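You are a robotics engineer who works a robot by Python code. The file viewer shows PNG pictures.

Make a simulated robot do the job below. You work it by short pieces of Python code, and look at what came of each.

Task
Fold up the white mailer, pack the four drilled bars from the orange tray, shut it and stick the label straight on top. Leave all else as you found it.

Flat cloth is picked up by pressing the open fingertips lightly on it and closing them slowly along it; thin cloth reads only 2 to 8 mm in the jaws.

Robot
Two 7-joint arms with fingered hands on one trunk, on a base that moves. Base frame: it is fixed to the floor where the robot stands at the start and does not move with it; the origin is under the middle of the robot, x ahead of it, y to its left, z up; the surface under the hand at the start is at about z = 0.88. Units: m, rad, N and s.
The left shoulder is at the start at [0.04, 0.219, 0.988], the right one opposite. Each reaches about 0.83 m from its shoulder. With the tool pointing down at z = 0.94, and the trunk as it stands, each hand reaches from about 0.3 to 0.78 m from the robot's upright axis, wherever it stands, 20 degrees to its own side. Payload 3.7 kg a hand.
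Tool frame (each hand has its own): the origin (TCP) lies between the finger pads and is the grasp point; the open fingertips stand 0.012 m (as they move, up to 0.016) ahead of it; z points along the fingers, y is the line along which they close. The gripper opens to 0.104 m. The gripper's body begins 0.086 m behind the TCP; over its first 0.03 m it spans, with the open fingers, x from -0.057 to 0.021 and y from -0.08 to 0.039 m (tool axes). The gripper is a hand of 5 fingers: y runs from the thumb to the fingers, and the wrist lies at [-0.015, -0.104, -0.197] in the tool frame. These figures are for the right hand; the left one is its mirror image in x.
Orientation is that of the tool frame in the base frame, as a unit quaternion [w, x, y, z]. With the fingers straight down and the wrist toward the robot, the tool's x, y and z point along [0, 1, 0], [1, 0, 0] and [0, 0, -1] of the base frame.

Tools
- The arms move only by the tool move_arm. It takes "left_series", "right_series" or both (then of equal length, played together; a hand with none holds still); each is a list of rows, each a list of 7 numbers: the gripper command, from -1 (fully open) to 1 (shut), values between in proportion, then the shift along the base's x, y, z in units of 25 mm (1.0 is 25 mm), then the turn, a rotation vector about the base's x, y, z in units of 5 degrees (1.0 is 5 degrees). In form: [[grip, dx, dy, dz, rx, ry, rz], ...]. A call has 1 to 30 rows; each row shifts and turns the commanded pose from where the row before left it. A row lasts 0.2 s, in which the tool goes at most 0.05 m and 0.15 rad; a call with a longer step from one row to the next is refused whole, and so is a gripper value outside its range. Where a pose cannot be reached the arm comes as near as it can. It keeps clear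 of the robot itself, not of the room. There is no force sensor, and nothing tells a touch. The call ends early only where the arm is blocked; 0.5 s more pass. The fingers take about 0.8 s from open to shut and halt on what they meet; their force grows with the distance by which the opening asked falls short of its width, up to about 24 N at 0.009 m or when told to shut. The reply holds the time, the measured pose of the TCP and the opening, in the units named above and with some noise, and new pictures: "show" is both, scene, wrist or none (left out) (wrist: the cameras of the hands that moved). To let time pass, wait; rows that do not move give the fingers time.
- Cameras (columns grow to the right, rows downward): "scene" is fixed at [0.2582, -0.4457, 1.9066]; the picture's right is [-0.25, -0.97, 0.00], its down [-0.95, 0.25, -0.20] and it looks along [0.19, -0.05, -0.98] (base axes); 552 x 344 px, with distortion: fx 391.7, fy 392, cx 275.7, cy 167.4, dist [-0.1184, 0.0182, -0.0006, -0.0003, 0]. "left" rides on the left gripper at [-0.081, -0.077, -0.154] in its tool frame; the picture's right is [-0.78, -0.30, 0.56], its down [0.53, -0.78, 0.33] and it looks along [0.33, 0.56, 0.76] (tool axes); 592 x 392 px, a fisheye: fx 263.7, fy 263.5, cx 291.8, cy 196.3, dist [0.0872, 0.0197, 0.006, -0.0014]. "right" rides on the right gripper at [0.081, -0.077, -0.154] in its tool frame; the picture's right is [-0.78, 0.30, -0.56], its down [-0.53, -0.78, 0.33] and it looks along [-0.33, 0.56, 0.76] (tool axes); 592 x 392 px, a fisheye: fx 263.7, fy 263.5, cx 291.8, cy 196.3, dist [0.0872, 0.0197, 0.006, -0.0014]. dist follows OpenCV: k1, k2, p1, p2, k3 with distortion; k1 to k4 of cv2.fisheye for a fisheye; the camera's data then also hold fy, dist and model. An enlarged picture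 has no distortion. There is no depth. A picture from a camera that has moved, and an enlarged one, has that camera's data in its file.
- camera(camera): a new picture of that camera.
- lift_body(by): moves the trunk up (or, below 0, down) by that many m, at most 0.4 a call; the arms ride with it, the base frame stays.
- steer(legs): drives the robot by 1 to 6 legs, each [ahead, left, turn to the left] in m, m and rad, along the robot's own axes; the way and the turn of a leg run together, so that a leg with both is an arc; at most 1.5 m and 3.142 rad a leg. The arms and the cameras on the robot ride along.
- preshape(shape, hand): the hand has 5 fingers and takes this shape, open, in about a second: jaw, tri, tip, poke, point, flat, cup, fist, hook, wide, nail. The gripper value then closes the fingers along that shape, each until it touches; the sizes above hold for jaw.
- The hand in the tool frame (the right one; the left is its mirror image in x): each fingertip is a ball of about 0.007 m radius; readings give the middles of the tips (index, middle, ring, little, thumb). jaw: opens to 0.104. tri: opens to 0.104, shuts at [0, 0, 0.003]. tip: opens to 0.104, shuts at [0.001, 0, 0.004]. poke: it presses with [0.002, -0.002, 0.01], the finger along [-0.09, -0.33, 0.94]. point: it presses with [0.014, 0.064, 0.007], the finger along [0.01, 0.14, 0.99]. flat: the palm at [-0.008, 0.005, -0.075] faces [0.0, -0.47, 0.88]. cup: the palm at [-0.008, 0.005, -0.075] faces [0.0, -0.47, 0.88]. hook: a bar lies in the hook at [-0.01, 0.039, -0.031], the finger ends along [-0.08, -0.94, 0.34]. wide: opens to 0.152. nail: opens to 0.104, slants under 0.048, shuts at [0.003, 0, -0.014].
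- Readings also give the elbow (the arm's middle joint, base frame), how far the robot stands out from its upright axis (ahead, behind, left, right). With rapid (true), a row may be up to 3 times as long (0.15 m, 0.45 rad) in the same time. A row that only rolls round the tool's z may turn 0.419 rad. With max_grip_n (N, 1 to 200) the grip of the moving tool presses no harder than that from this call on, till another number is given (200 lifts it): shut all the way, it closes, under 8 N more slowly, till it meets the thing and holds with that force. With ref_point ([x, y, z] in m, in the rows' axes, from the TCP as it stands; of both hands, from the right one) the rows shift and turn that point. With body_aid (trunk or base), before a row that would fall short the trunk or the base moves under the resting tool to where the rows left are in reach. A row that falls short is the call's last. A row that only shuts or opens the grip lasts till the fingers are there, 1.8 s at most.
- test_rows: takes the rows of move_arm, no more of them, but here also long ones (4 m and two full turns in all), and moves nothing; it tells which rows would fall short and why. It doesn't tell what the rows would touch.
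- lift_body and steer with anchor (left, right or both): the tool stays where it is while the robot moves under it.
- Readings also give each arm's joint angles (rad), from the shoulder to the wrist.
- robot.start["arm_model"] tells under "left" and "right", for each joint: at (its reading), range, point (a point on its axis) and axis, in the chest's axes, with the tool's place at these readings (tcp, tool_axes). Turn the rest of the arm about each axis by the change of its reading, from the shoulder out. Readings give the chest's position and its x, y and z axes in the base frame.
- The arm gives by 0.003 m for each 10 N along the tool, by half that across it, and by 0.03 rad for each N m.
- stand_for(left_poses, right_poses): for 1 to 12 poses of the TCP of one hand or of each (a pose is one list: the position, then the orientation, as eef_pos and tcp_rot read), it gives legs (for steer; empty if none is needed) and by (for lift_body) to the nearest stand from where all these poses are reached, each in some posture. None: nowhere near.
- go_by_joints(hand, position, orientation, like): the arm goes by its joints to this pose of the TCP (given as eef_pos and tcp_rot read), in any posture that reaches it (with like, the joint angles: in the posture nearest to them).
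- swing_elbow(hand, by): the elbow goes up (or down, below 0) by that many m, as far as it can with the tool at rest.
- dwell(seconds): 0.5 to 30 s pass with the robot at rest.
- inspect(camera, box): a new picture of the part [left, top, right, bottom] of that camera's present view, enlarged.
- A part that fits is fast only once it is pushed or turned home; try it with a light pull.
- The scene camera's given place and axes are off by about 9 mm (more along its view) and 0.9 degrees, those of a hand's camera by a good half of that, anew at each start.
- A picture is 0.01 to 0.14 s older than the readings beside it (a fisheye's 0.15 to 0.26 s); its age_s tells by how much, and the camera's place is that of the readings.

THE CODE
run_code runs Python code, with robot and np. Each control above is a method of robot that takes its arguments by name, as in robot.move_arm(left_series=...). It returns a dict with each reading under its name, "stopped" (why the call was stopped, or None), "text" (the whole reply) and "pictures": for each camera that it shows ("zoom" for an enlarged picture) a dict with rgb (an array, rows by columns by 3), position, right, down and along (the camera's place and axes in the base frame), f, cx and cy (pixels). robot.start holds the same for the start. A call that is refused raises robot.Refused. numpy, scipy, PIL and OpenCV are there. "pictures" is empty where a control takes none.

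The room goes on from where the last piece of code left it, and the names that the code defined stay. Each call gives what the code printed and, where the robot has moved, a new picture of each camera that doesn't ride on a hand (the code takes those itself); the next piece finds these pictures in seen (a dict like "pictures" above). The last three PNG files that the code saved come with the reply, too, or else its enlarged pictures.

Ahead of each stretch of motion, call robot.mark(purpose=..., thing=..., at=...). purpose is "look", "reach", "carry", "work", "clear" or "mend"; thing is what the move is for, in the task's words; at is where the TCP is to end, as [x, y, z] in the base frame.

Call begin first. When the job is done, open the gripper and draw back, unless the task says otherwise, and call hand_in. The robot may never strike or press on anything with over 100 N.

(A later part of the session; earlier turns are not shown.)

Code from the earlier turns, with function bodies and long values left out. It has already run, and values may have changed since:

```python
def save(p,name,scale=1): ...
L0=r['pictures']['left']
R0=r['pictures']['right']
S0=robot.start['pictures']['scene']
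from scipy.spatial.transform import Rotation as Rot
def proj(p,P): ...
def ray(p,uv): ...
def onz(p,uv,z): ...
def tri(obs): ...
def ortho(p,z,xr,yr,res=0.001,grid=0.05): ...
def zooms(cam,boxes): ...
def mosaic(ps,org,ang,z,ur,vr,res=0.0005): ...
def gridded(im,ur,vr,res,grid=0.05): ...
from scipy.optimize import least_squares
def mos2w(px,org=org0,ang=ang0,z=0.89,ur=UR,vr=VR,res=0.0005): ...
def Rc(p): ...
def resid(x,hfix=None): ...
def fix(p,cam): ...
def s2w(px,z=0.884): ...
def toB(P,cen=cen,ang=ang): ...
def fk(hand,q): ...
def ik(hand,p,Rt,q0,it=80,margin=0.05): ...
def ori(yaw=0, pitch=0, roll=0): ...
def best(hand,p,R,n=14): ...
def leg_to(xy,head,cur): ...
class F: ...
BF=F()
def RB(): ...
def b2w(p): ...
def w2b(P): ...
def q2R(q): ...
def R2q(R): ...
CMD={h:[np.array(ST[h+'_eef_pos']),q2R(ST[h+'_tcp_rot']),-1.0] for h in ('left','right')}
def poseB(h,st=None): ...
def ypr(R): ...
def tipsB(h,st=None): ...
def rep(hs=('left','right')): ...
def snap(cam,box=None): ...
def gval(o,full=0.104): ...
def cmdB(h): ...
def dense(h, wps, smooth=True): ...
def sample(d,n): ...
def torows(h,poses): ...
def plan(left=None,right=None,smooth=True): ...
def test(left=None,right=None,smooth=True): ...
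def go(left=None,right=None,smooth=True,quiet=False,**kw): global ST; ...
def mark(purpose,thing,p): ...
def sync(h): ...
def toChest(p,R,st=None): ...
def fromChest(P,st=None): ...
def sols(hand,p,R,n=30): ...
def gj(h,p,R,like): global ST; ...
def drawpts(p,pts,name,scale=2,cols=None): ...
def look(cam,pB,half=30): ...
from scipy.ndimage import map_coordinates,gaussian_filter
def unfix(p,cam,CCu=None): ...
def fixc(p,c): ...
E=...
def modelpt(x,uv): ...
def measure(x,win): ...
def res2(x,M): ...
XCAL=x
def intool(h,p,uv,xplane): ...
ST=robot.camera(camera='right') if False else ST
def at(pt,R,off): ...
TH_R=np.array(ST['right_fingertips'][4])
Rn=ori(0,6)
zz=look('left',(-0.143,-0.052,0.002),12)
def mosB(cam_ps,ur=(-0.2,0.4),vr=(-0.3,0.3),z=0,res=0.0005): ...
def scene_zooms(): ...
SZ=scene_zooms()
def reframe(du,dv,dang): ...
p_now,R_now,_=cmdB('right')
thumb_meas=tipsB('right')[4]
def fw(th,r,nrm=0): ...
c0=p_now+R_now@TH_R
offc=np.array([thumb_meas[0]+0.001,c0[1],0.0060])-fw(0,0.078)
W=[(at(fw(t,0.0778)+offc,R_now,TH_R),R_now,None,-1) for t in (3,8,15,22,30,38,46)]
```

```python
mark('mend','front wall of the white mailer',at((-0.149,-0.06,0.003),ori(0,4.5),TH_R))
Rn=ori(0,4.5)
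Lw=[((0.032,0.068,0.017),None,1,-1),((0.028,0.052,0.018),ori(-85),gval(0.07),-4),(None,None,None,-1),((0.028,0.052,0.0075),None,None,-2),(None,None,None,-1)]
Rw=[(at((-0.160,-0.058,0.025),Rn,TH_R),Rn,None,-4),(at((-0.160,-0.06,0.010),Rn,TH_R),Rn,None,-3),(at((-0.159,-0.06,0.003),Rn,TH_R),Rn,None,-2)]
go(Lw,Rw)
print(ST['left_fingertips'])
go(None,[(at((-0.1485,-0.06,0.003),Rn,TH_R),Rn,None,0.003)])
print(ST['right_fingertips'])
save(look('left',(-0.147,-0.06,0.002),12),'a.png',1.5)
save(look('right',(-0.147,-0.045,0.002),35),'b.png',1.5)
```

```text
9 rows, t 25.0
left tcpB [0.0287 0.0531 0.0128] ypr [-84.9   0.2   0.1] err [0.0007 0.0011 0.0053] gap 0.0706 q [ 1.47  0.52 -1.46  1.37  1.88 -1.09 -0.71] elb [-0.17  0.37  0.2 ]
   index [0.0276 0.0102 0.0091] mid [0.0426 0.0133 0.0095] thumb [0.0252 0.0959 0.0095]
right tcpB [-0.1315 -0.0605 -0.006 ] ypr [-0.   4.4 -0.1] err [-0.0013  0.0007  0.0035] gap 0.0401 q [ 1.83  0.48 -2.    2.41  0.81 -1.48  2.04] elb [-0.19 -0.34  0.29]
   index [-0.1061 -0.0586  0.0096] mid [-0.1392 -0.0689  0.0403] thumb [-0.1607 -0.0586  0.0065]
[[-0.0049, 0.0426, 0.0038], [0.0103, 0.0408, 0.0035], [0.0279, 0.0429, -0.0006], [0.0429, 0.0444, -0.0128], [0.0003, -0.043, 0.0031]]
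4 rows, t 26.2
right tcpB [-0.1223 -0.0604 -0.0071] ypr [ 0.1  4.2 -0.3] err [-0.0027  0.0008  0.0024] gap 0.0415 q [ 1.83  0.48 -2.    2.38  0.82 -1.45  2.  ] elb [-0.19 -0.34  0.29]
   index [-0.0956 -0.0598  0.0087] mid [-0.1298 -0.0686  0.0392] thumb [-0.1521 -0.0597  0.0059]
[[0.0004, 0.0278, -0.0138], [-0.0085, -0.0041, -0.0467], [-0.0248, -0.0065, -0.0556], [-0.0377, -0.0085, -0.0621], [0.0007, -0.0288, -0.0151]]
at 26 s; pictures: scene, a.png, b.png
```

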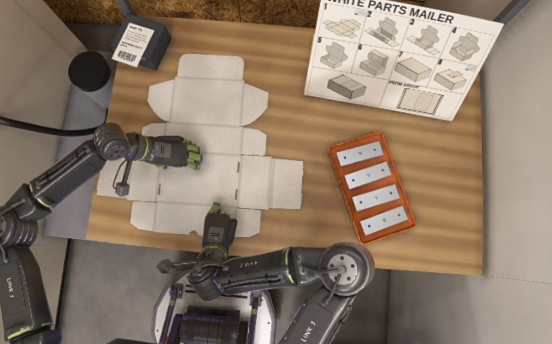

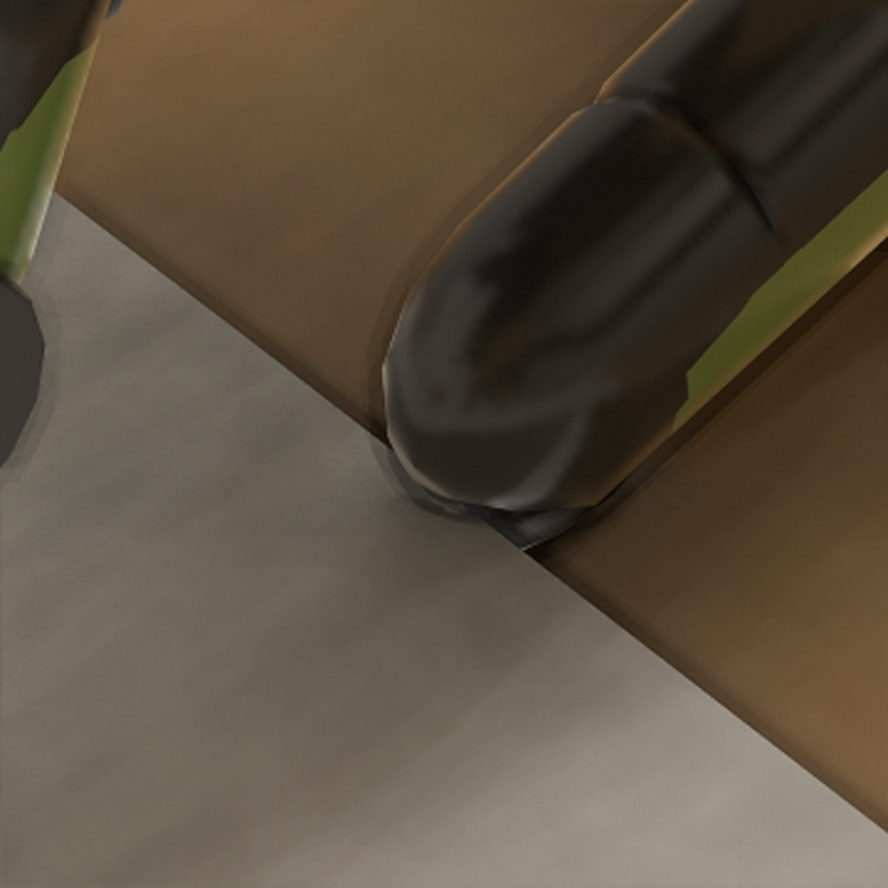

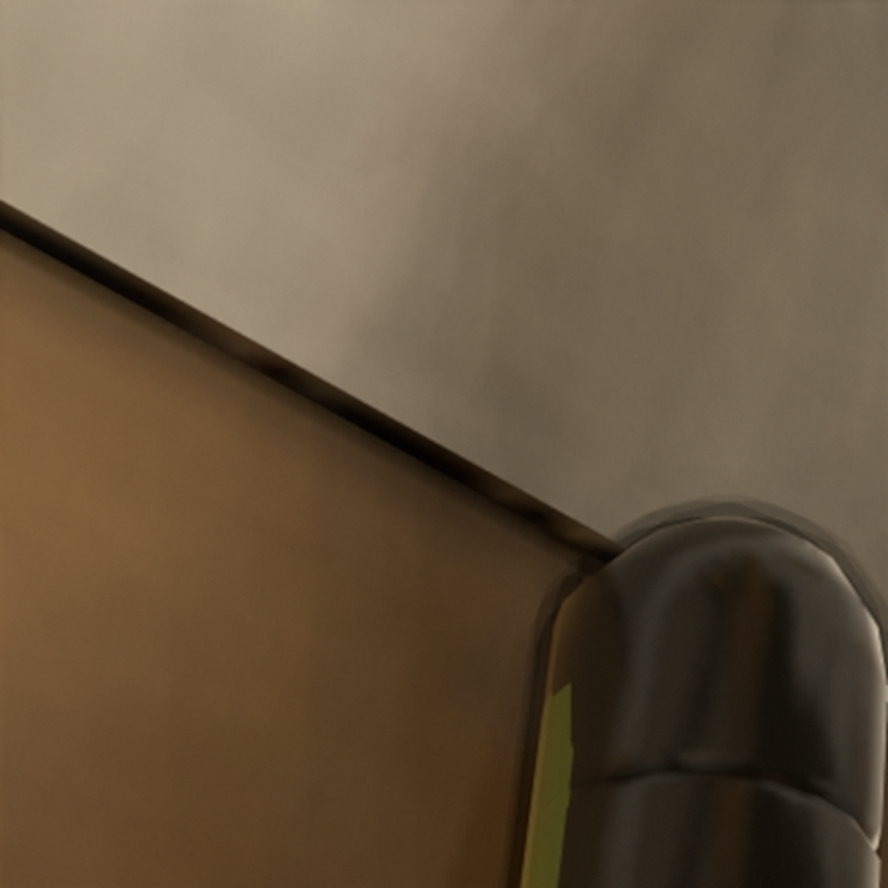

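```python
offc=np.array([-0.1490,-0.06,0.0060])-fw(0,0.078)
mark('work','front wall of the white mailer',at(fw(12,0.078)+offc,Rn,TH_R))
W=[(at(fw(t,0.078)+offc,Rn,TH_R),Rn,None,-1) for t in (0,3,7,12)]
go(None,W)
print(ST['right_fingertips'])
save(look('left',(-0.147,-0.06,0.012),25),'a.png',1.5)
save(look('right',(-0.147,-0.035,0.008),60),'b.png',1.5)
```

```text
4 rows, t 27.5
right tcpB [-0.1183 -0.0622  0.0099] ypr [-0.   4.5 -0.3] err [ 0.0002 -0.001   0.0002] gap 0.0406 q [ 1.88  0.5  -1.97  2.38  0.88 -1.44  1.98] elb [-0.19 -0.35  0.3 ]
   index [-0.0926 -0.0609  0.0262] mid [-0.126  -0.0705  0.0562] thumb [-0.146  -0.0602  0.0226]
[[0.0013, 0.0268, -0.0143], [-0.0085, -0.0041, -0.0467], [-0.0248, -0.0065, -0.0556], [-0.0377, -0.0085, -0.0621], [0.0019, -0.0267, -0.0148]]
at 27 s; pictures: scene, a.png, b.png
```

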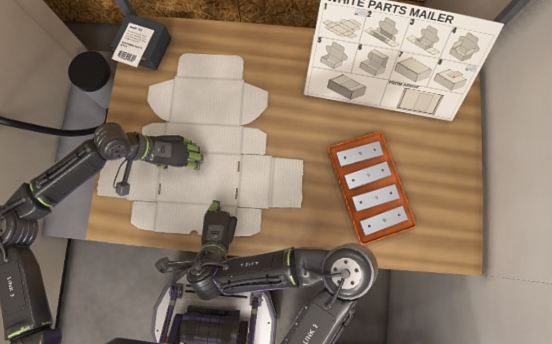

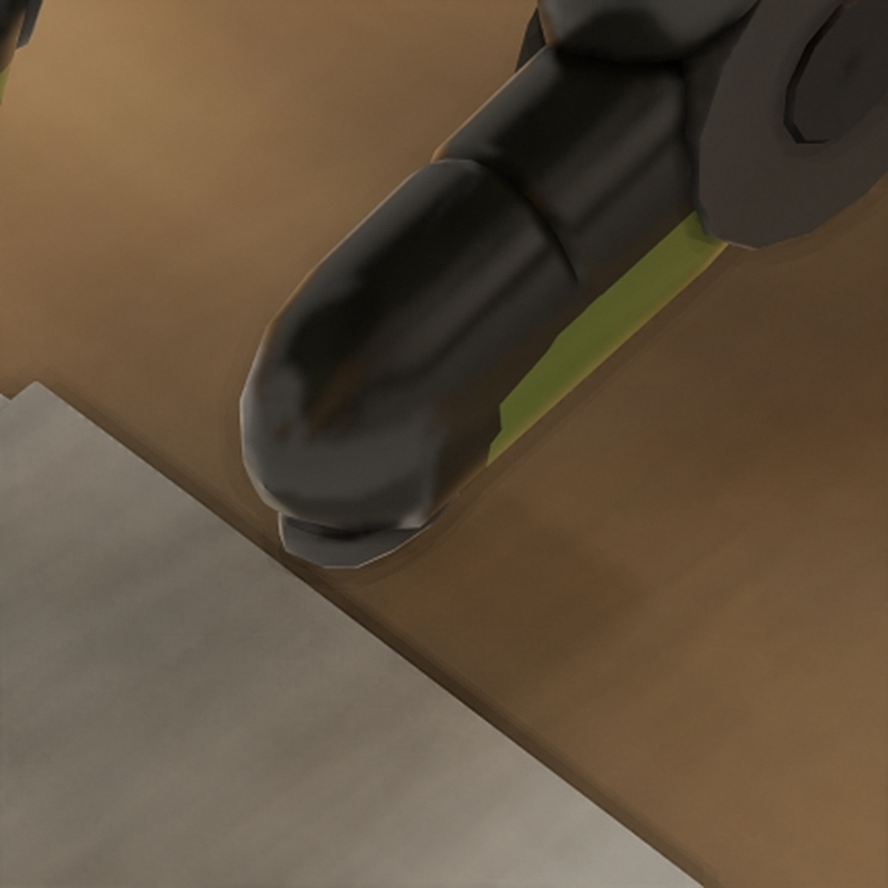

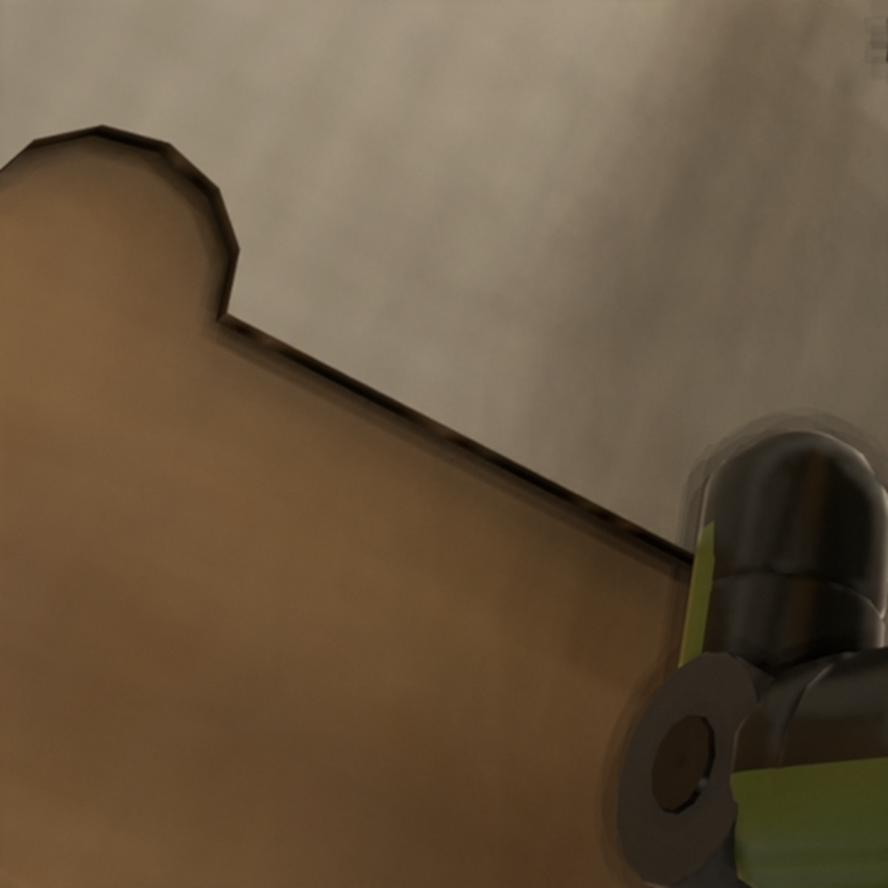

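```python
za=look('left',(-0.145,0,0.0),25);zb=look('right',(-0.145,0,0.0),25)
pp=[(-0.1476,0.0105,0),(-0.1476,-0.0105,0),(-0.137,0,0)]
drawpts(za,pp,'a.png',1.5);drawpts(zb,pp,'b.png',1.5)
zc=look('right',(-0.11,0.13,0.0),55);drawpts(zc,[(-0.1476,0.1055,0),(-0.13,0.1697,0),(-0.0715,0.166,0),(-0.0701,0.188,0)],'c.png',1.8)
```

```text
at 27 s; pictures: a.png, b.png, c.png
```

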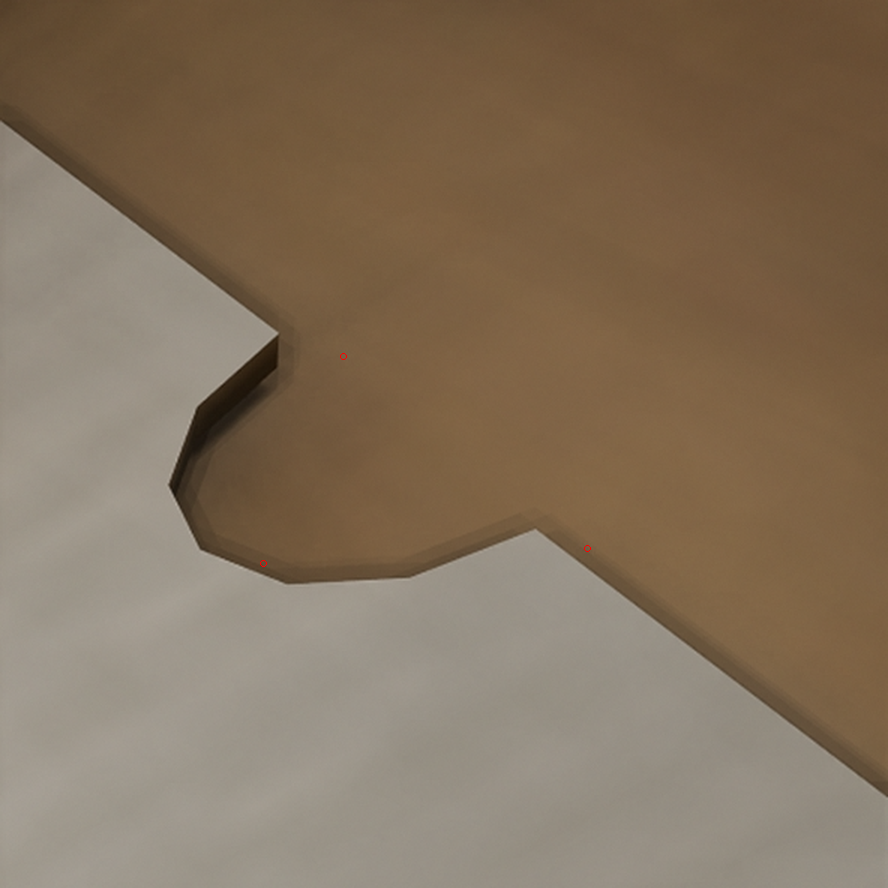

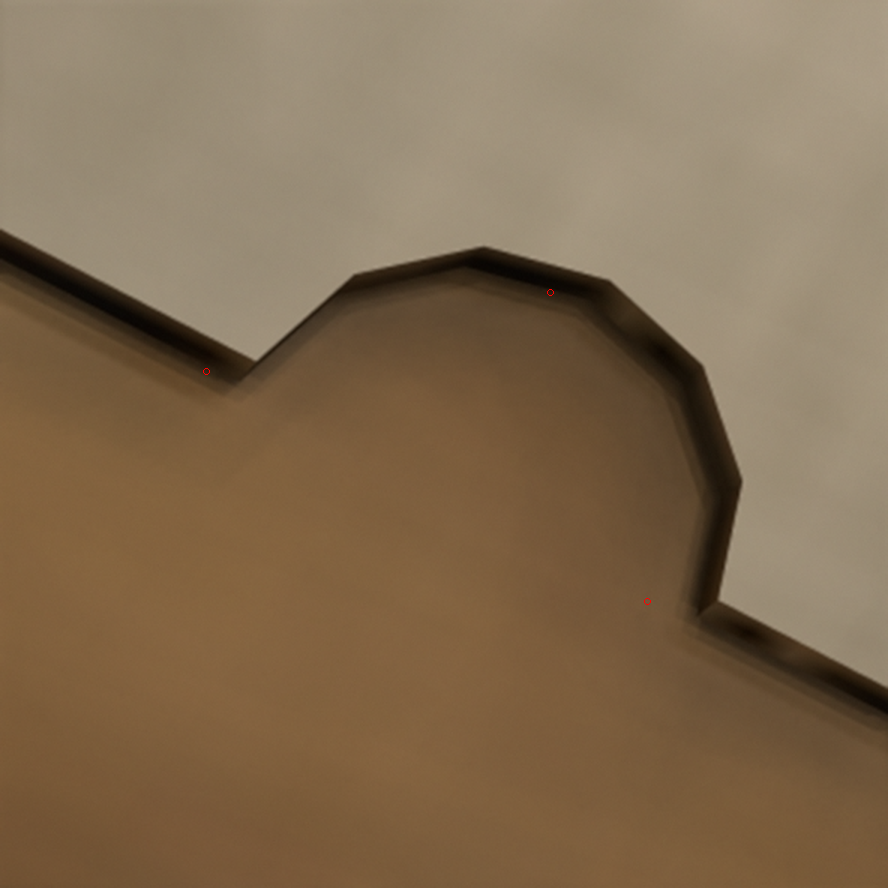

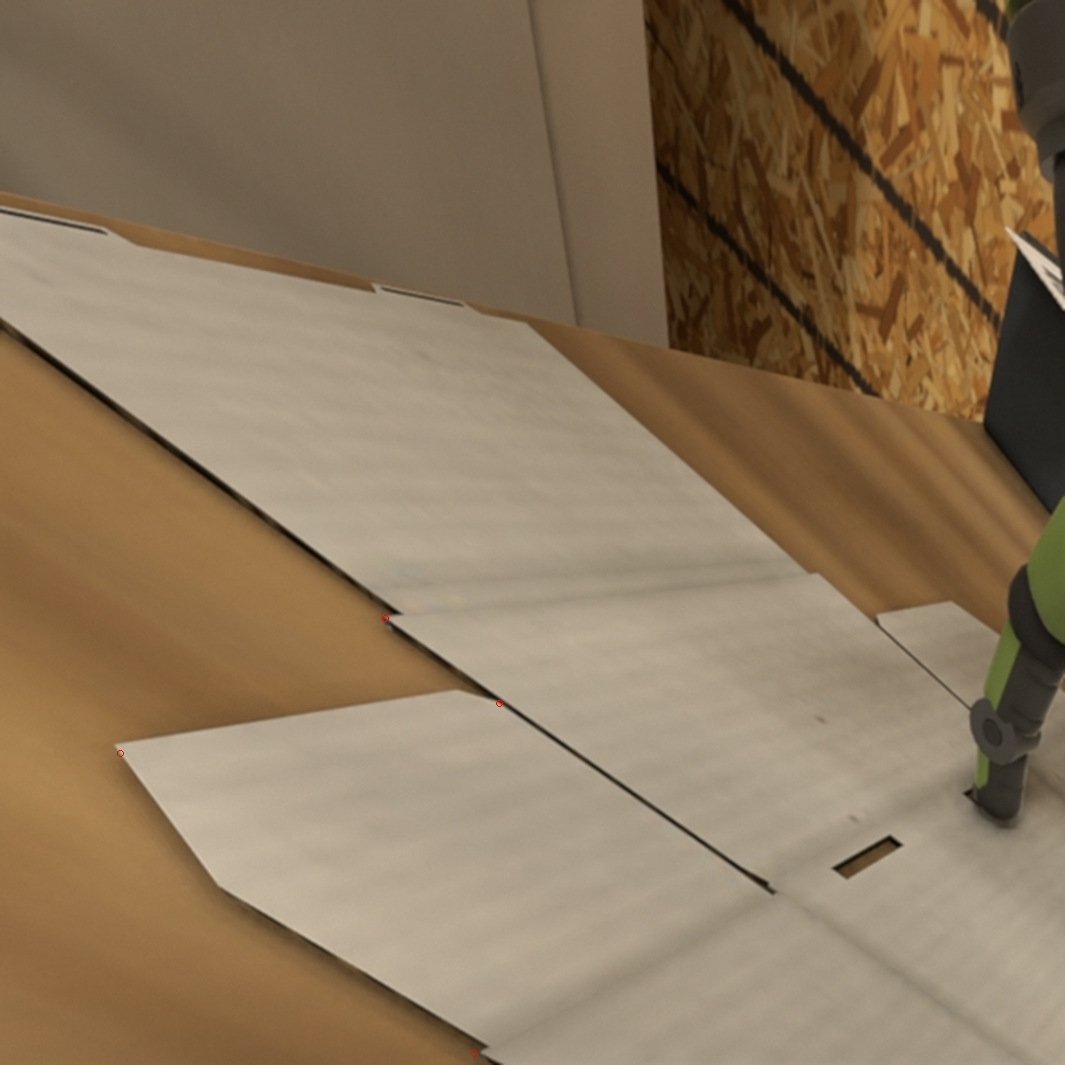

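```python
fS,fL,fR=fix(S0,'scene'),fix(L0,'left'),fix(R0,'right')
def T2(*o):
    X,e=tri(o);return w2b(X),np.round(e,4)
print('cyl top',T2((fS,(89,70)),(fL,(298,150))))
print('hose end',T2((fS,(104,112)),(fL,(328,192))))
print('table FL',w2b(onz(fS,(85,240),0.8805)),'table FR',w2b(onz(fS,(483,276),0.8805)),'BL',w2b(onz(fS,(118,45),0.8805)),'back',w2b(onz(fS,(250,24),0.8805)))
for px in ((578/2,400/2),(578/2,480/2),(637/2,760/2)): print('wall foot',w2b(onz(fL,px,0.0)))
for px in ((75,150),(65,260),(55,330)): print('wall foot S',w2b(onz(fS,px,0.0)))
z=snap('scene',[0,0,210,131]);save(z,'a.png',2)
z=snap('scene',[0,120,240,344]);save(z,'b.png',2)
save(snap('right'),'c.png',2)
print(ST['stands out'])
```

```text
cyl top (array([ 0.4213,  0.5107, -0.2881]), array([0.0015, 0.0015]))
hose end (array([ 0.31  ,  0.492 , -0.4449]), array([0.0095, 0.0095]))
table FL [[-0.1832  0.2869 -0.0015]] table FR [[-0.211  -0.7627 -0.0015]] BL [[ 0.3757  0.2809 -0.0015]] back [[ 0.4626 -0.0986 -0.0015]]
wall foot [[ 0.5669  0.9491 -0.882 ]]
wall foot [[ 0.3077  0.9602 -0.882 ]]
wall foot [[-0.4608  0.8167 -0.882 ]]
wall foot S [[ 0.2434  0.8372 -0.882 ]]
wall foot S [[-0.3085  0.8036 -0.882 ]]
wall foot S [[-0.6451  0.8122 -0.882 ]]
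[0.597, 0.377, 0.43, 0.424]
at 27 s; pictures: a.png, b.png, c.png
```

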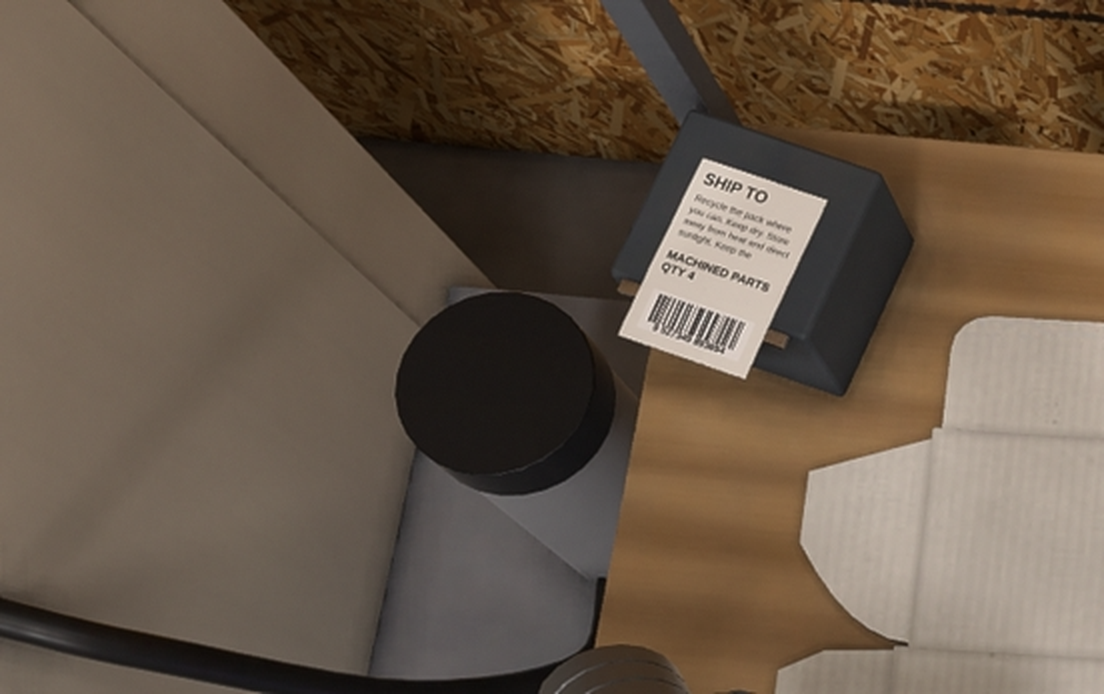

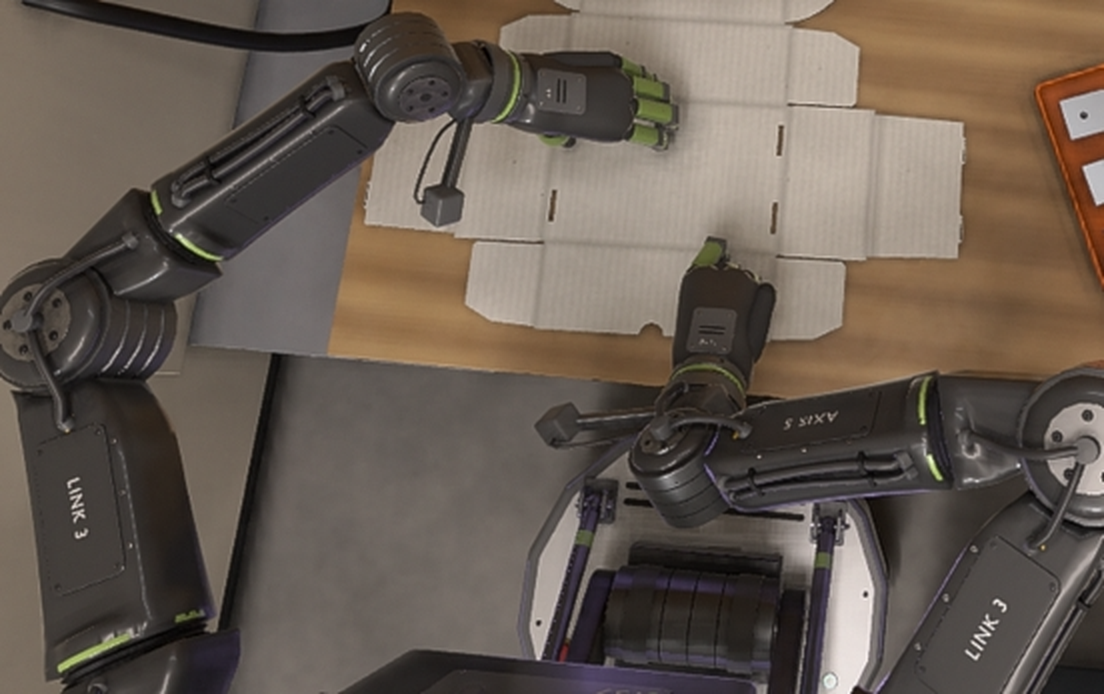

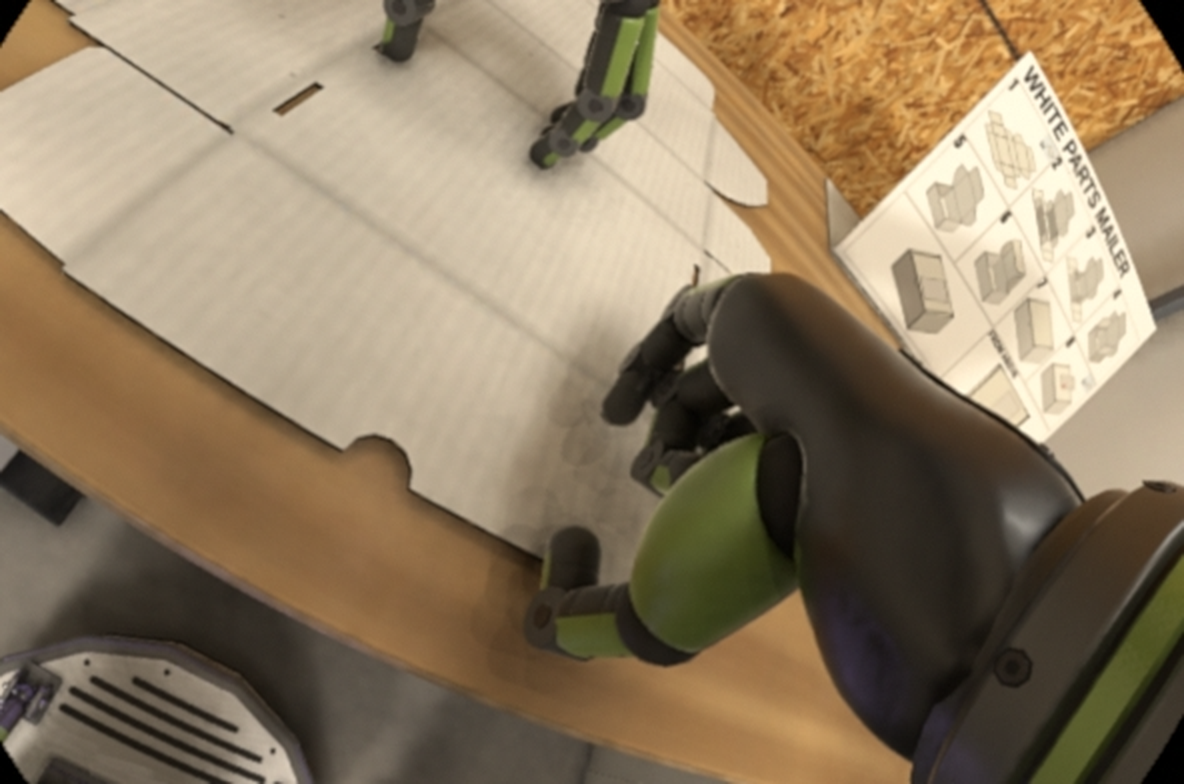

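```python
# hose: match scene points with the left-camera curve
hl=np.array([(656,400),(640,420),(600,436),(560,441),(520,440),(480,437),(445,434)])/2
hl=np.array([np.interp(np.linspace(0,6,120),np.arange(7),hl[:,i]) for i in (0,1)]).T
for ps_ in ((95,129),(70,133),(40,129),(5,121)):
    c=[tri([(fS,ps_),(fL,q)]) for q in hl];k=int(np.argmin([e[1][0] for e in c]));print(ps_,w2b(c[k][0]),round(c[k][1][0],4),k)
TF=F();TF.c=np.array([XCAL[0],XCAL[1],0.882]);TF.a=XCAL[2]
def fitblank(ps,edges,win=0.006,x0=None):
    xx=np.array([0.,0,0]) if x0 is None else np.array(x0,float)
    for it in range(3):
        A=[];b=[];c,s_=np.cos(xx[2]),np.sin(xx[2]);Rm=np.array([[c,-s_],[s_,c]])
        for p in ps:
            g=gaussian_filter(np.asarray(p['rgb']).astype(float)[...,2],0.7);H,W=g.shape
            for (a,b_,n) in edges:
              for sg in (1,-1):
                nn=np.array(n)*[1,sg];nn=Rm@(nn/np.linalg.norm(nn))
                for t in (0.1,0.3,0.5,0.7,0.9):
                    q=Rm@((np.array(a)*(1-t)+np.array(b_)*t)*[1,sg])+xx[:2]
                    ds=np.linspace(-win,win,81);P=np.array([b2w([*(q+d*nn),0]) for d in ds]);uv=proj(p,P)
                    if ((P[40]-p['position'])@p['along'])<0.03 or uv.min()<3 or uv[:,0].max()>W-4 or uv[:,1].max()>H-4: continue
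                    pr=map_coordinates(g,[uv[:,1],uv[:,0]],order=1);d=-np.gradient(gaussian_filter(pr,1.0));k=d.argmax()
                    if k<6 or k>74 or pr[:k-4].min()<100 or pr[k-5]-pr[k:].min()<30: continue
                    r_=q-xx[:2];A.append([nn[0],nn[1],-nn[0]*r_[1]+nn[1]*r_[0]]);b.append(ds[k])
        A=np.array(A);b=np.array(b)
        s=least_squares(lambda d:(A@d-b)/0.0005,np.zeros(3),loss='cauchy');xx+=s.x;win=max(win*0.6,0.003)
    print('fit n',len(b),'du dv',xx[:2],'deg',np.degrees(xx[2]),'med',np.median(np.abs(s.fun))*0.5)
    return xx
SZ=scene_zooms();xx=fitblank(SZ,E)
reframe(xx[0],xx[1],np.degrees(xx[2]));print(BF.c,np.degrees(BF.a),ST['robot x, y, heading'])
```

```text
(95, 129) [ 0.237   0.5213 -0.4321] 0.0003 21
(70, 133) [ 0.1928  0.5742 -0.3468] 0.0 45
(40, 129) [ 0.1806  0.6442 -0.2666] 0.0006 75
(5, 121) [ 0.1722  0.705  -0.1575] 0.0002 113
fit n 187 du dv [ 0.0027 -0.0006] deg 0.43413175398220555 med 0.230333958813327
[ 0.479  -0.3032  0.882 ] -17.773980109313833 [0.0039, -0.1296, -0.338]
at 27 s; pictures: 168_zoom.png, 169_zoom.png, 170_zoom.png
```

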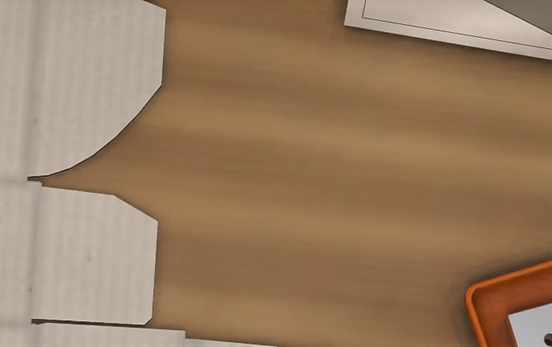

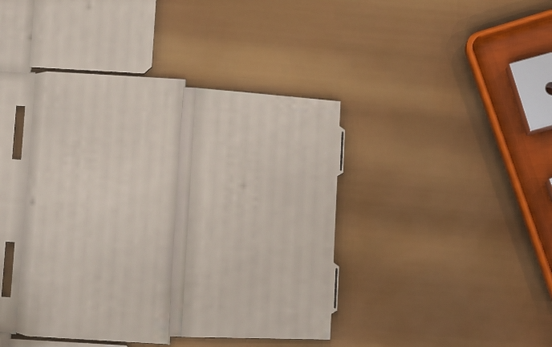

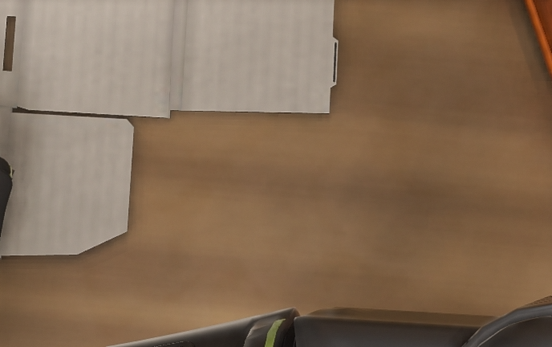

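```python
def t2w(u,v): return TF.c+np.array([u*np.cos(TF.a)-v*np.sin(TF.a),u*np.sin(TF.a)+v*np.cos(TF.a),0])
def w2t(P):
    d=np.asarray(P)-TF.c;return np.array([d[0]*np.cos(TF.a)+d[1]*np.sin(TF.a),-d[0]*np.sin(TF.a)+d[1]*np.cos(TF.a),d[2]])
cur=np.array(ST['robot x, y, heading'])
def rob_for(c,a):
    da=a-BF.a;d=cur[:2]-BF.c[:2];Rm=np.array([[np.cos(da),-np.sin(da)],[np.sin(da),np.cos(da)]])
    return np.r_[c[:2]+Rm@d,cur[2]+da]
g1=rob_for(t2w(-0.075,0.02),TF.a);g2=rob_for(t2w(-0.1455,0.1575),TF.a)
legs=[leg_to(g1[:2],g1[2],cur),leg_to(g2[:2],g2[2],g1)];print(legs)
pL=cmdB('left')[0]
robot.mark(purpose='carry',thing='white mailer, to overhang the table corner',at=[float(v) for v in t2w(-0.1455+pL[0],0.1575+pL[1])+[0,0,0.012]])
go([(pL+[0,0,0.002],None,None,-1)],None,quiet=True)
relL,relR=cmdB('left'),cmdB('right')
ST=robot.steer(legs=legs);print(ST['text'])
```

```text
[[-0.08070643235607596, 0.037953938089214115, -0.03462963190035956], [-0.07429280573776417, 0.13548829844533009, 0.0]]
clock: 30.7
left_eef_pos: [0.4326, -0.0614, 0.8938]
left_tcp_rot: [0.005, 0.991, -0.131, -0.002]
left_finger_gap: 0.0705
left_shape: jaw
left_fingertips: [[-0.0063, 0.0432, 0.0034], [0.0107, 0.0416, 0.0041], [0.0279, 0.0429, -0.0006], [0.0429, 0.0444, -0.0128], [-0.0004, -0.0439, 0.0025]]
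left_joint angles: [1.471, 0.52, -1.456, 1.361, 1.885, -1.096, -0.716]
left_elbow: [0.3521, 0.3024, 1.0801]
right_eef_pos: [0.2529, -0.117, 0.8922]
right_tcp_rot: [0.033, 0.819, 0.572, 0.021]
right_finger_gap: 0.0408
right_shape: nail
right_fingertips: [[0.0013, 0.0268, -0.0143], [-0.0085, -0.0041, -0.0467], [-0.0248, -0.0065, -0.0556], [-0.0377, -0.0085, -0.0621], [0.0017, -0.0273, -0.0158]]
right_joint angles: [1.883, 0.496, -1.974, 2.381, 0.878, -1.447, 1.984]
right_elbow: [0.0851, -0.355, 1.1868]
trunk travel left (down, up): [-0.343, 0.128]
robot x, y, heading: [-0.0841, 0.0862, -0.377]
stands out: [0.598, 0.377, 0.431, 0.423]
chest position: [-0.0794, 0.0868, 1.1047]
chest axes: [[0.9305, -0.3662, -0.0017], [0.3662, 0.9305, -0.0009], [0.0019, 0.0002, 1.0]]
at 31 s; pictures: scene
```

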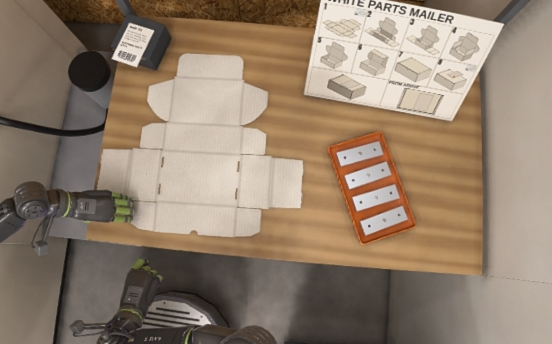

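```python
for h in ('left','right'): sync(h)
rep()
save(snap('left'),'a.png',2)
save(look('right',tipsB('left')[0]+[0,0.04,0.02],55),'b.png',1.6)
SZ=scene_zooms();xx=fitblank(SZ,E);reframe(xx[0],xx[1],np.degrees(xx[2]));print(w2t(BF.c),np.degrees(BF.a-TF.a))
print('robot in B',w2b([*ST['robot x, y, heading'][:2],0.882]))
```

```text
left tcpB [-0.118   0.2161  0.0118] ypr [-87.3   0.6  -0.2] err [0. 0. 0.] gap 0.0705 q [ 1.47  0.52 -1.46  1.36  1.88 -1.1  -0.72] elb [-0.31  0.54  0.2 ]
   index [-0.1223  0.1726  0.0089] mid [-0.1054  0.175   0.0081] thumb [-0.1205  0.2599  0.0088]
right tcpB [-0.2722  0.1083  0.0102] ypr [-2.4  4.5 -0.2] err [0. 0. 0.] gap 0.0408 q [ 1.88  0.5  -1.97  2.38  0.88 -1.45  1.98] elb [-0.36 -0.17  0.3 ]
   index [-0.2466  0.1086  0.0265] mid [-0.2803  0.1003  0.0565] thumb [-0.3006  0.1112  0.0238]
fit n 199 du dv [-0.0004  0.0008] deg -0.1043367815618249 med 0.16134147714514288
[ 0.0053 -0.0005  0.    ] 1.879794972420378
robot in B [-0.6551  0.1969  0.    ]
at 31 s; pictures: a.png, b.png
```

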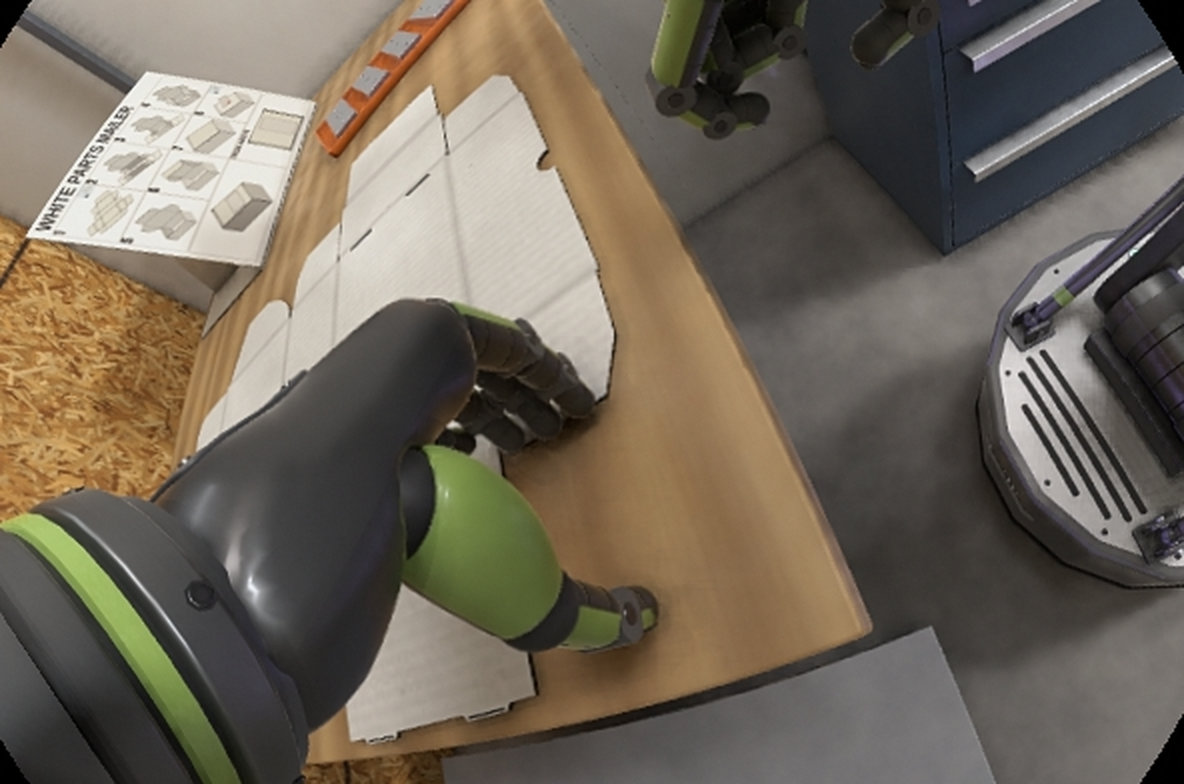

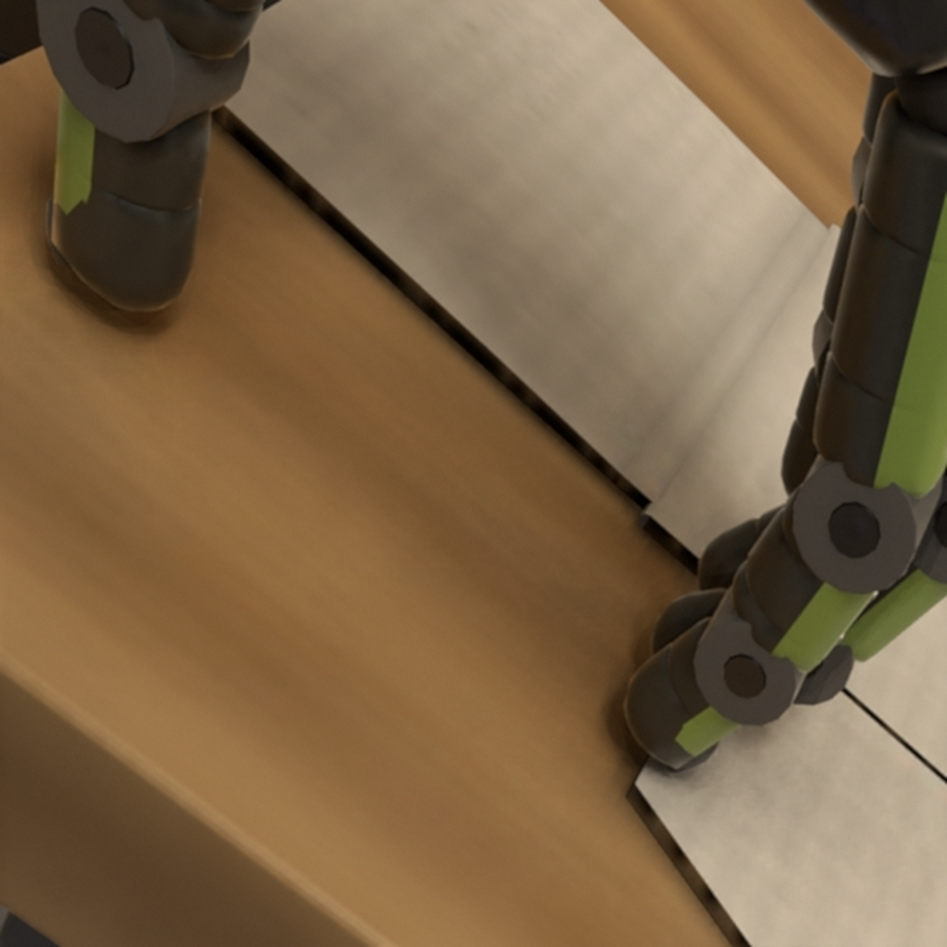

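```python
pl=snap('left');print('cabinet corner (table frame)',w2t(onz(pl,(474,126),0.0)[0]),w2t(onz(pl,(416,69),0.0)[0]),w2t(onz(pl,(590,62),0.0)[0]))
b0=BF.c.copy();da0=np.degrees(BF.a-TF.a)
BF.c=t2w(-0.1455,0.1575);BF.a=TF.a
c0=w2b(b0);print(c0,da0);rep()
DR=np.array([0.05,-0.03,0]);Sd=c0+Rot.from_euler('z',da0,degrees=True).apply(DR)
pl_,Rl_,gl_=cmdB('left');pr_,Rr_,gr_=cmdB('right')
Lw=[(pl_+[0,0,0.04],None,None),((-0.155,0.06,0.075),ori(-10,20),gval(0.044))]
Rw=[(pr_+[0.01,0,0.04],None,None),(Sd+[0,0,0.045],ori(15+da0),-1)]
r=test(Lw,Rw)
r=test(None,Rw+[(Sd+[0,0,-0.012],None,None),(Sd+[-0.08,0.02,-0.012],None,None),(DR+[0,0,-0.012],ori(15),None)])
```

```text
cabinet corner (table frame) [-0.5995 -0.3122 -0.882 ] [-0.5801 -0.779  -0.882 ] [-1.2157 -0.2924 -0.882 ]
[ 0.1508 -0.158   0.    ] 1.879794972420378
left tcpB [0.0257 0.0531 0.0118] ypr [-85.3   0.6  -0.2] err [0. 0. 0.] gap 0.0705 q [ 1.47  0.52 -1.46  1.36  1.88 -1.1  -0.72] elb [-0.17  0.37  0.2 ]
   index [0.023  0.0095 0.0089] mid [0.0398 0.0125 0.0081] thumb [0.0217 0.0968 0.0088]
right tcpB [-0.1246 -0.06    0.0102] ypr [-0.4  4.5 -0.2] err [0. 0. 0.] gap 0.0408 q [ 1.88  0.5  -1.97  2.38  0.88 -1.45  1.98] elb [-0.2  -0.34  0.3 ]
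   index [-0.099  -0.0588  0.0265] mid [-0.1324 -0.0683  0.0565] thumb [-0.153  -0.058   0.0238]
13 rows: left hand would fall short: row 12, 13 (row 12: joint 4 at its end (1 is at the shoulder); short by 0.009 m and 0.035 rad; the last pose is in reach with the trunk moved by -0.15 m; with body_aid the robot looks for a place from which the rows are in reach)
left fingertips at the last pose, as now bent (base frame): [[0.297, -0.021, 0.968], [0.305, -0.006, 0.967], [0.313, 0.009, 0.971], [0.317, 0.024, 0.984], [0.23, 0.025, 0.939]]
right fingertips at the last pose, as now bent (base frame): [[0.546, -0.346, 0.941], [0.515, -0.355, 0.974], [0.511, -0.37, 0.982], [0.509, -0.382, 0.989], [0.491, -0.342, 0.942]]
20 rows: every row is in reach
right fingertips at the last pose, as now bent (base frame): [[0.456, -0.149, 0.884], [0.424, -0.156, 0.917], [0.42, -0.172, 0.925], [0.418, -0.184, 0.932], [0.401, -0.143, 0.885]]
at 31 s; pictures: scene
```

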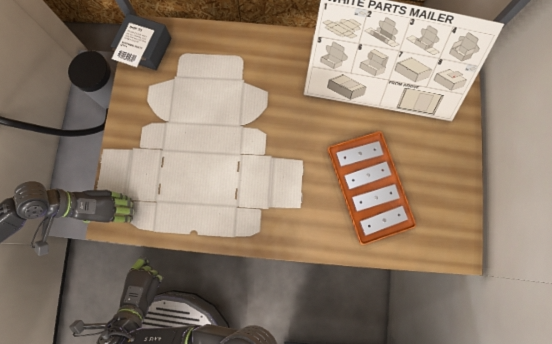

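```python
Lw=[(pl_+[0,0,0.04],None,None),((-0.14,0.02,0.06),ori(-10,20),gval(0.046))]
r=test(Lw,Rw)
if not r['left hand would fall short' ] if 'left hand would fall short' in r else True:
    mark('mend','white mailer, to slide it to the table corner',Sd+[0,0,0.045])
    go(Lw,Rw)
    ST=robot.preshape(shape='wide',hand='right');CMD['right'][2]=-1.0
    print(ST['right_fingertips'],ST['right_finger_gap']);rep(('right',))
    save(snap('right'),'a.png',2)
```

```text
13 rows: every row is in reach
left fingertips at the last pose, as now bent (base frame): [[0.298, -0.063, 0.953], [0.306, -0.048, 0.952], [0.314, -0.033, 0.956], [0.318, -0.018, 0.969], [0.23, -0.018, 0.924]]
right fingertips at the last pose, as now bent (base frame): [[0.546, -0.346, 0.941], [0.515, -0.355, 0.974], [0.511, -0.37, 0.982], [0.509, -0.382, 0.989], [0.491, -0.342, 0.942]]
13 rows, t 33.9
left tcpB [-0.1394  0.0184  0.0609] ypr [-10.1  20.1   0.1] err [ 0.0006 -0.0016  0.0009] gap 0.0455 q [ 1.53  0.34 -1.61  2.48  0.55 -1.92  1.81] elb [-0.16  0.32  0.21]
   index [-0.1118  0.0074  0.0672] mid [-0.1078  0.0238  0.0682] thumb [-0.1672  0.0228  0.0472]
right tcpB [ 0.201  -0.1845  0.0445] ypr [16.8  0.1  0.2] err [-0.0008  0.0019 -0.0005] gap 0.1021 q [ 1.67  0.38 -1.76  0.77  1.7  -0.88  0.07] elb [-0.18 -0.31  0.25]
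   index [ 0.2553 -0.1684  0.0414] mid [ 0.1995 -0.194   0.0912] thumb [ 0.1446 -0.2025  0.0422]
[[0.0068, 0.0818, -0.013], [-0.0115, 0.0778, -0.0103], [-0.0263, 0.0783, -0.0141], [-0.0462, 0.0697, -0.029], [0.0018, -0.0831, -0.0139]] 0.1493
right tcpB [ 0.2028 -0.1841  0.0439] ypr [16.8  0.2  0.2] err [ 0.001   0.0022 -0.0011] gap 0.1493 q [ 1.67  0.38 -1.76  0.77  1.7  -0.88  0.07] elb [-0.18 -0.31  0.25]
   index [ 0.2791 -0.1541  0.0571] mid [ 0.2805 -0.1727  0.0544] thumb [ 0.1226 -0.2064  0.0576]
at 35 s; pictures: scene, a.png
```

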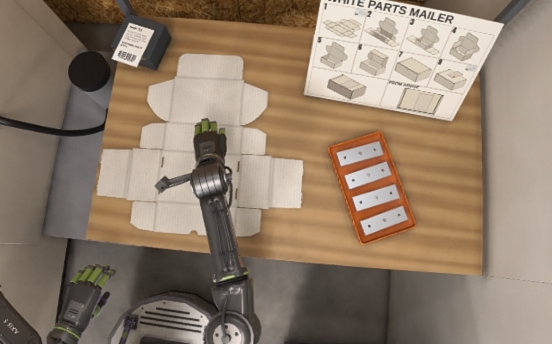

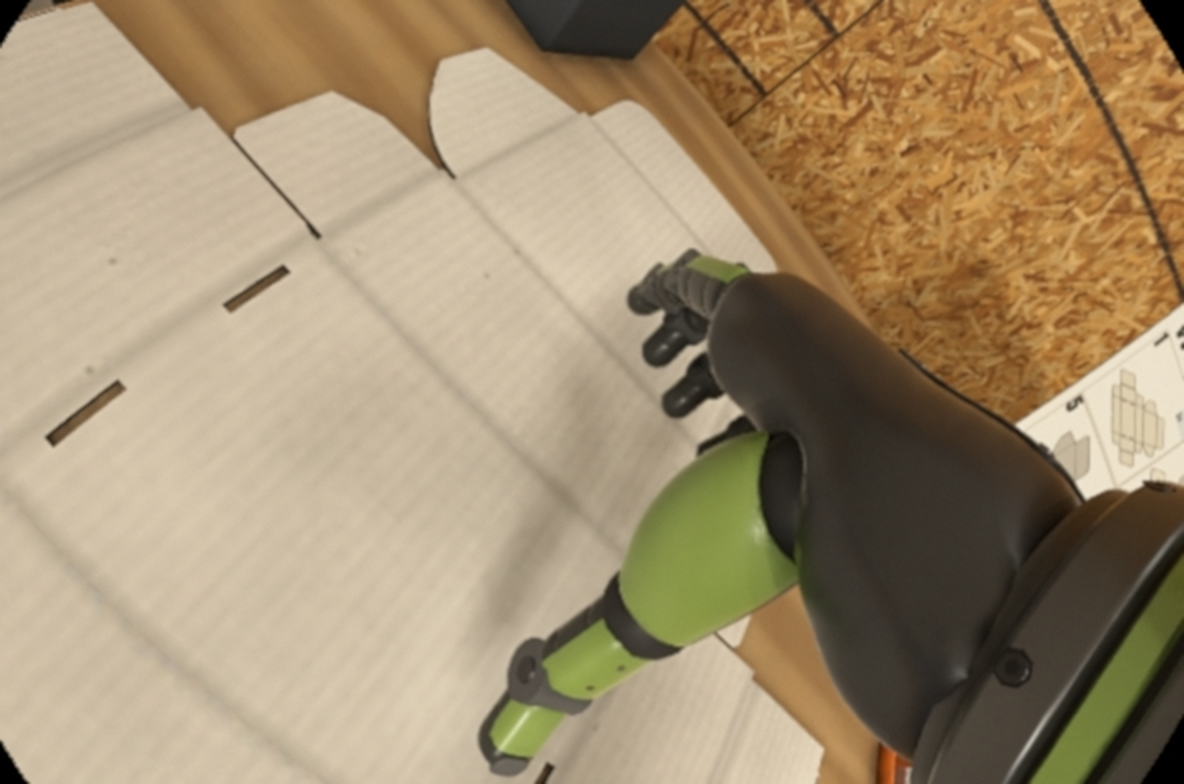

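```python
zd=-0.008
mark('carry','white mailer, to the table corner',Sd+[-0.08,0.02,zd])
go(None,[(Sd+[0,0,0.004],ori(15+da0,1.2),None,0.025),(Sd+[0,0,zd],None,None,0.006),(None,None,None,-0.5),(Sd+[-0.08,0.02,zd],ori(15+da0/2,1.2),None,0.015)],smooth=False)
print(ST['right_fingertips'])
```

```text
10 rows, t 37.3
right tcpB [ 0.1237 -0.1661 -0.0074] ypr [16.1  1.1 -0.2] err [0.0019 0.0002 0.0006] gap 0.1519 q [ 1.72  0.61 -1.94  1.37  1.37 -0.73  0.61] elb [-0.21 -0.37  0.26]
   index [ 0.1997 -0.1383  0.0074] mid [ 0.2063 -0.1543  0.0073] thumb [ 0.0419 -0.1887  0.0075]
[[0.0056, 0.081, -0.0133], [-0.0116, 0.0829, -0.0131], [-0.028, 0.0833, -0.0171], [-0.0451, 0.0777, -0.0373], [0.0009, -0.0846, -0.0165]]
at 37 s; pictures: scene
```

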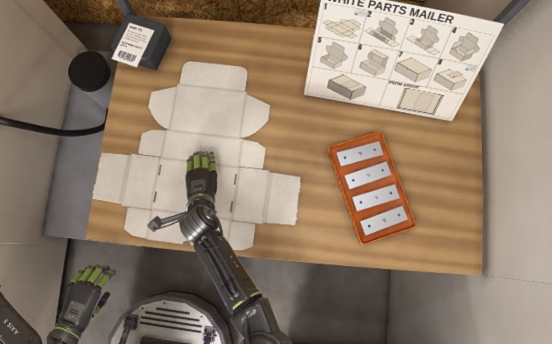

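```python
def scene_zooms(xs=(85,160,235),ys=(40,90,140,185)): return [snap('scene',[x,y,x+110,y+69]) for x in xs for y in ys]
SZ=scene_zooms(ys=(50,100,150,200));mosB(SZ,(-0.12,0.52),(-0.46,0.18),res=0.0006).save('a.png')
save(snap('right'),'b.png',2)
```

```text
at 37 s; pictures: a.png, b.png
```

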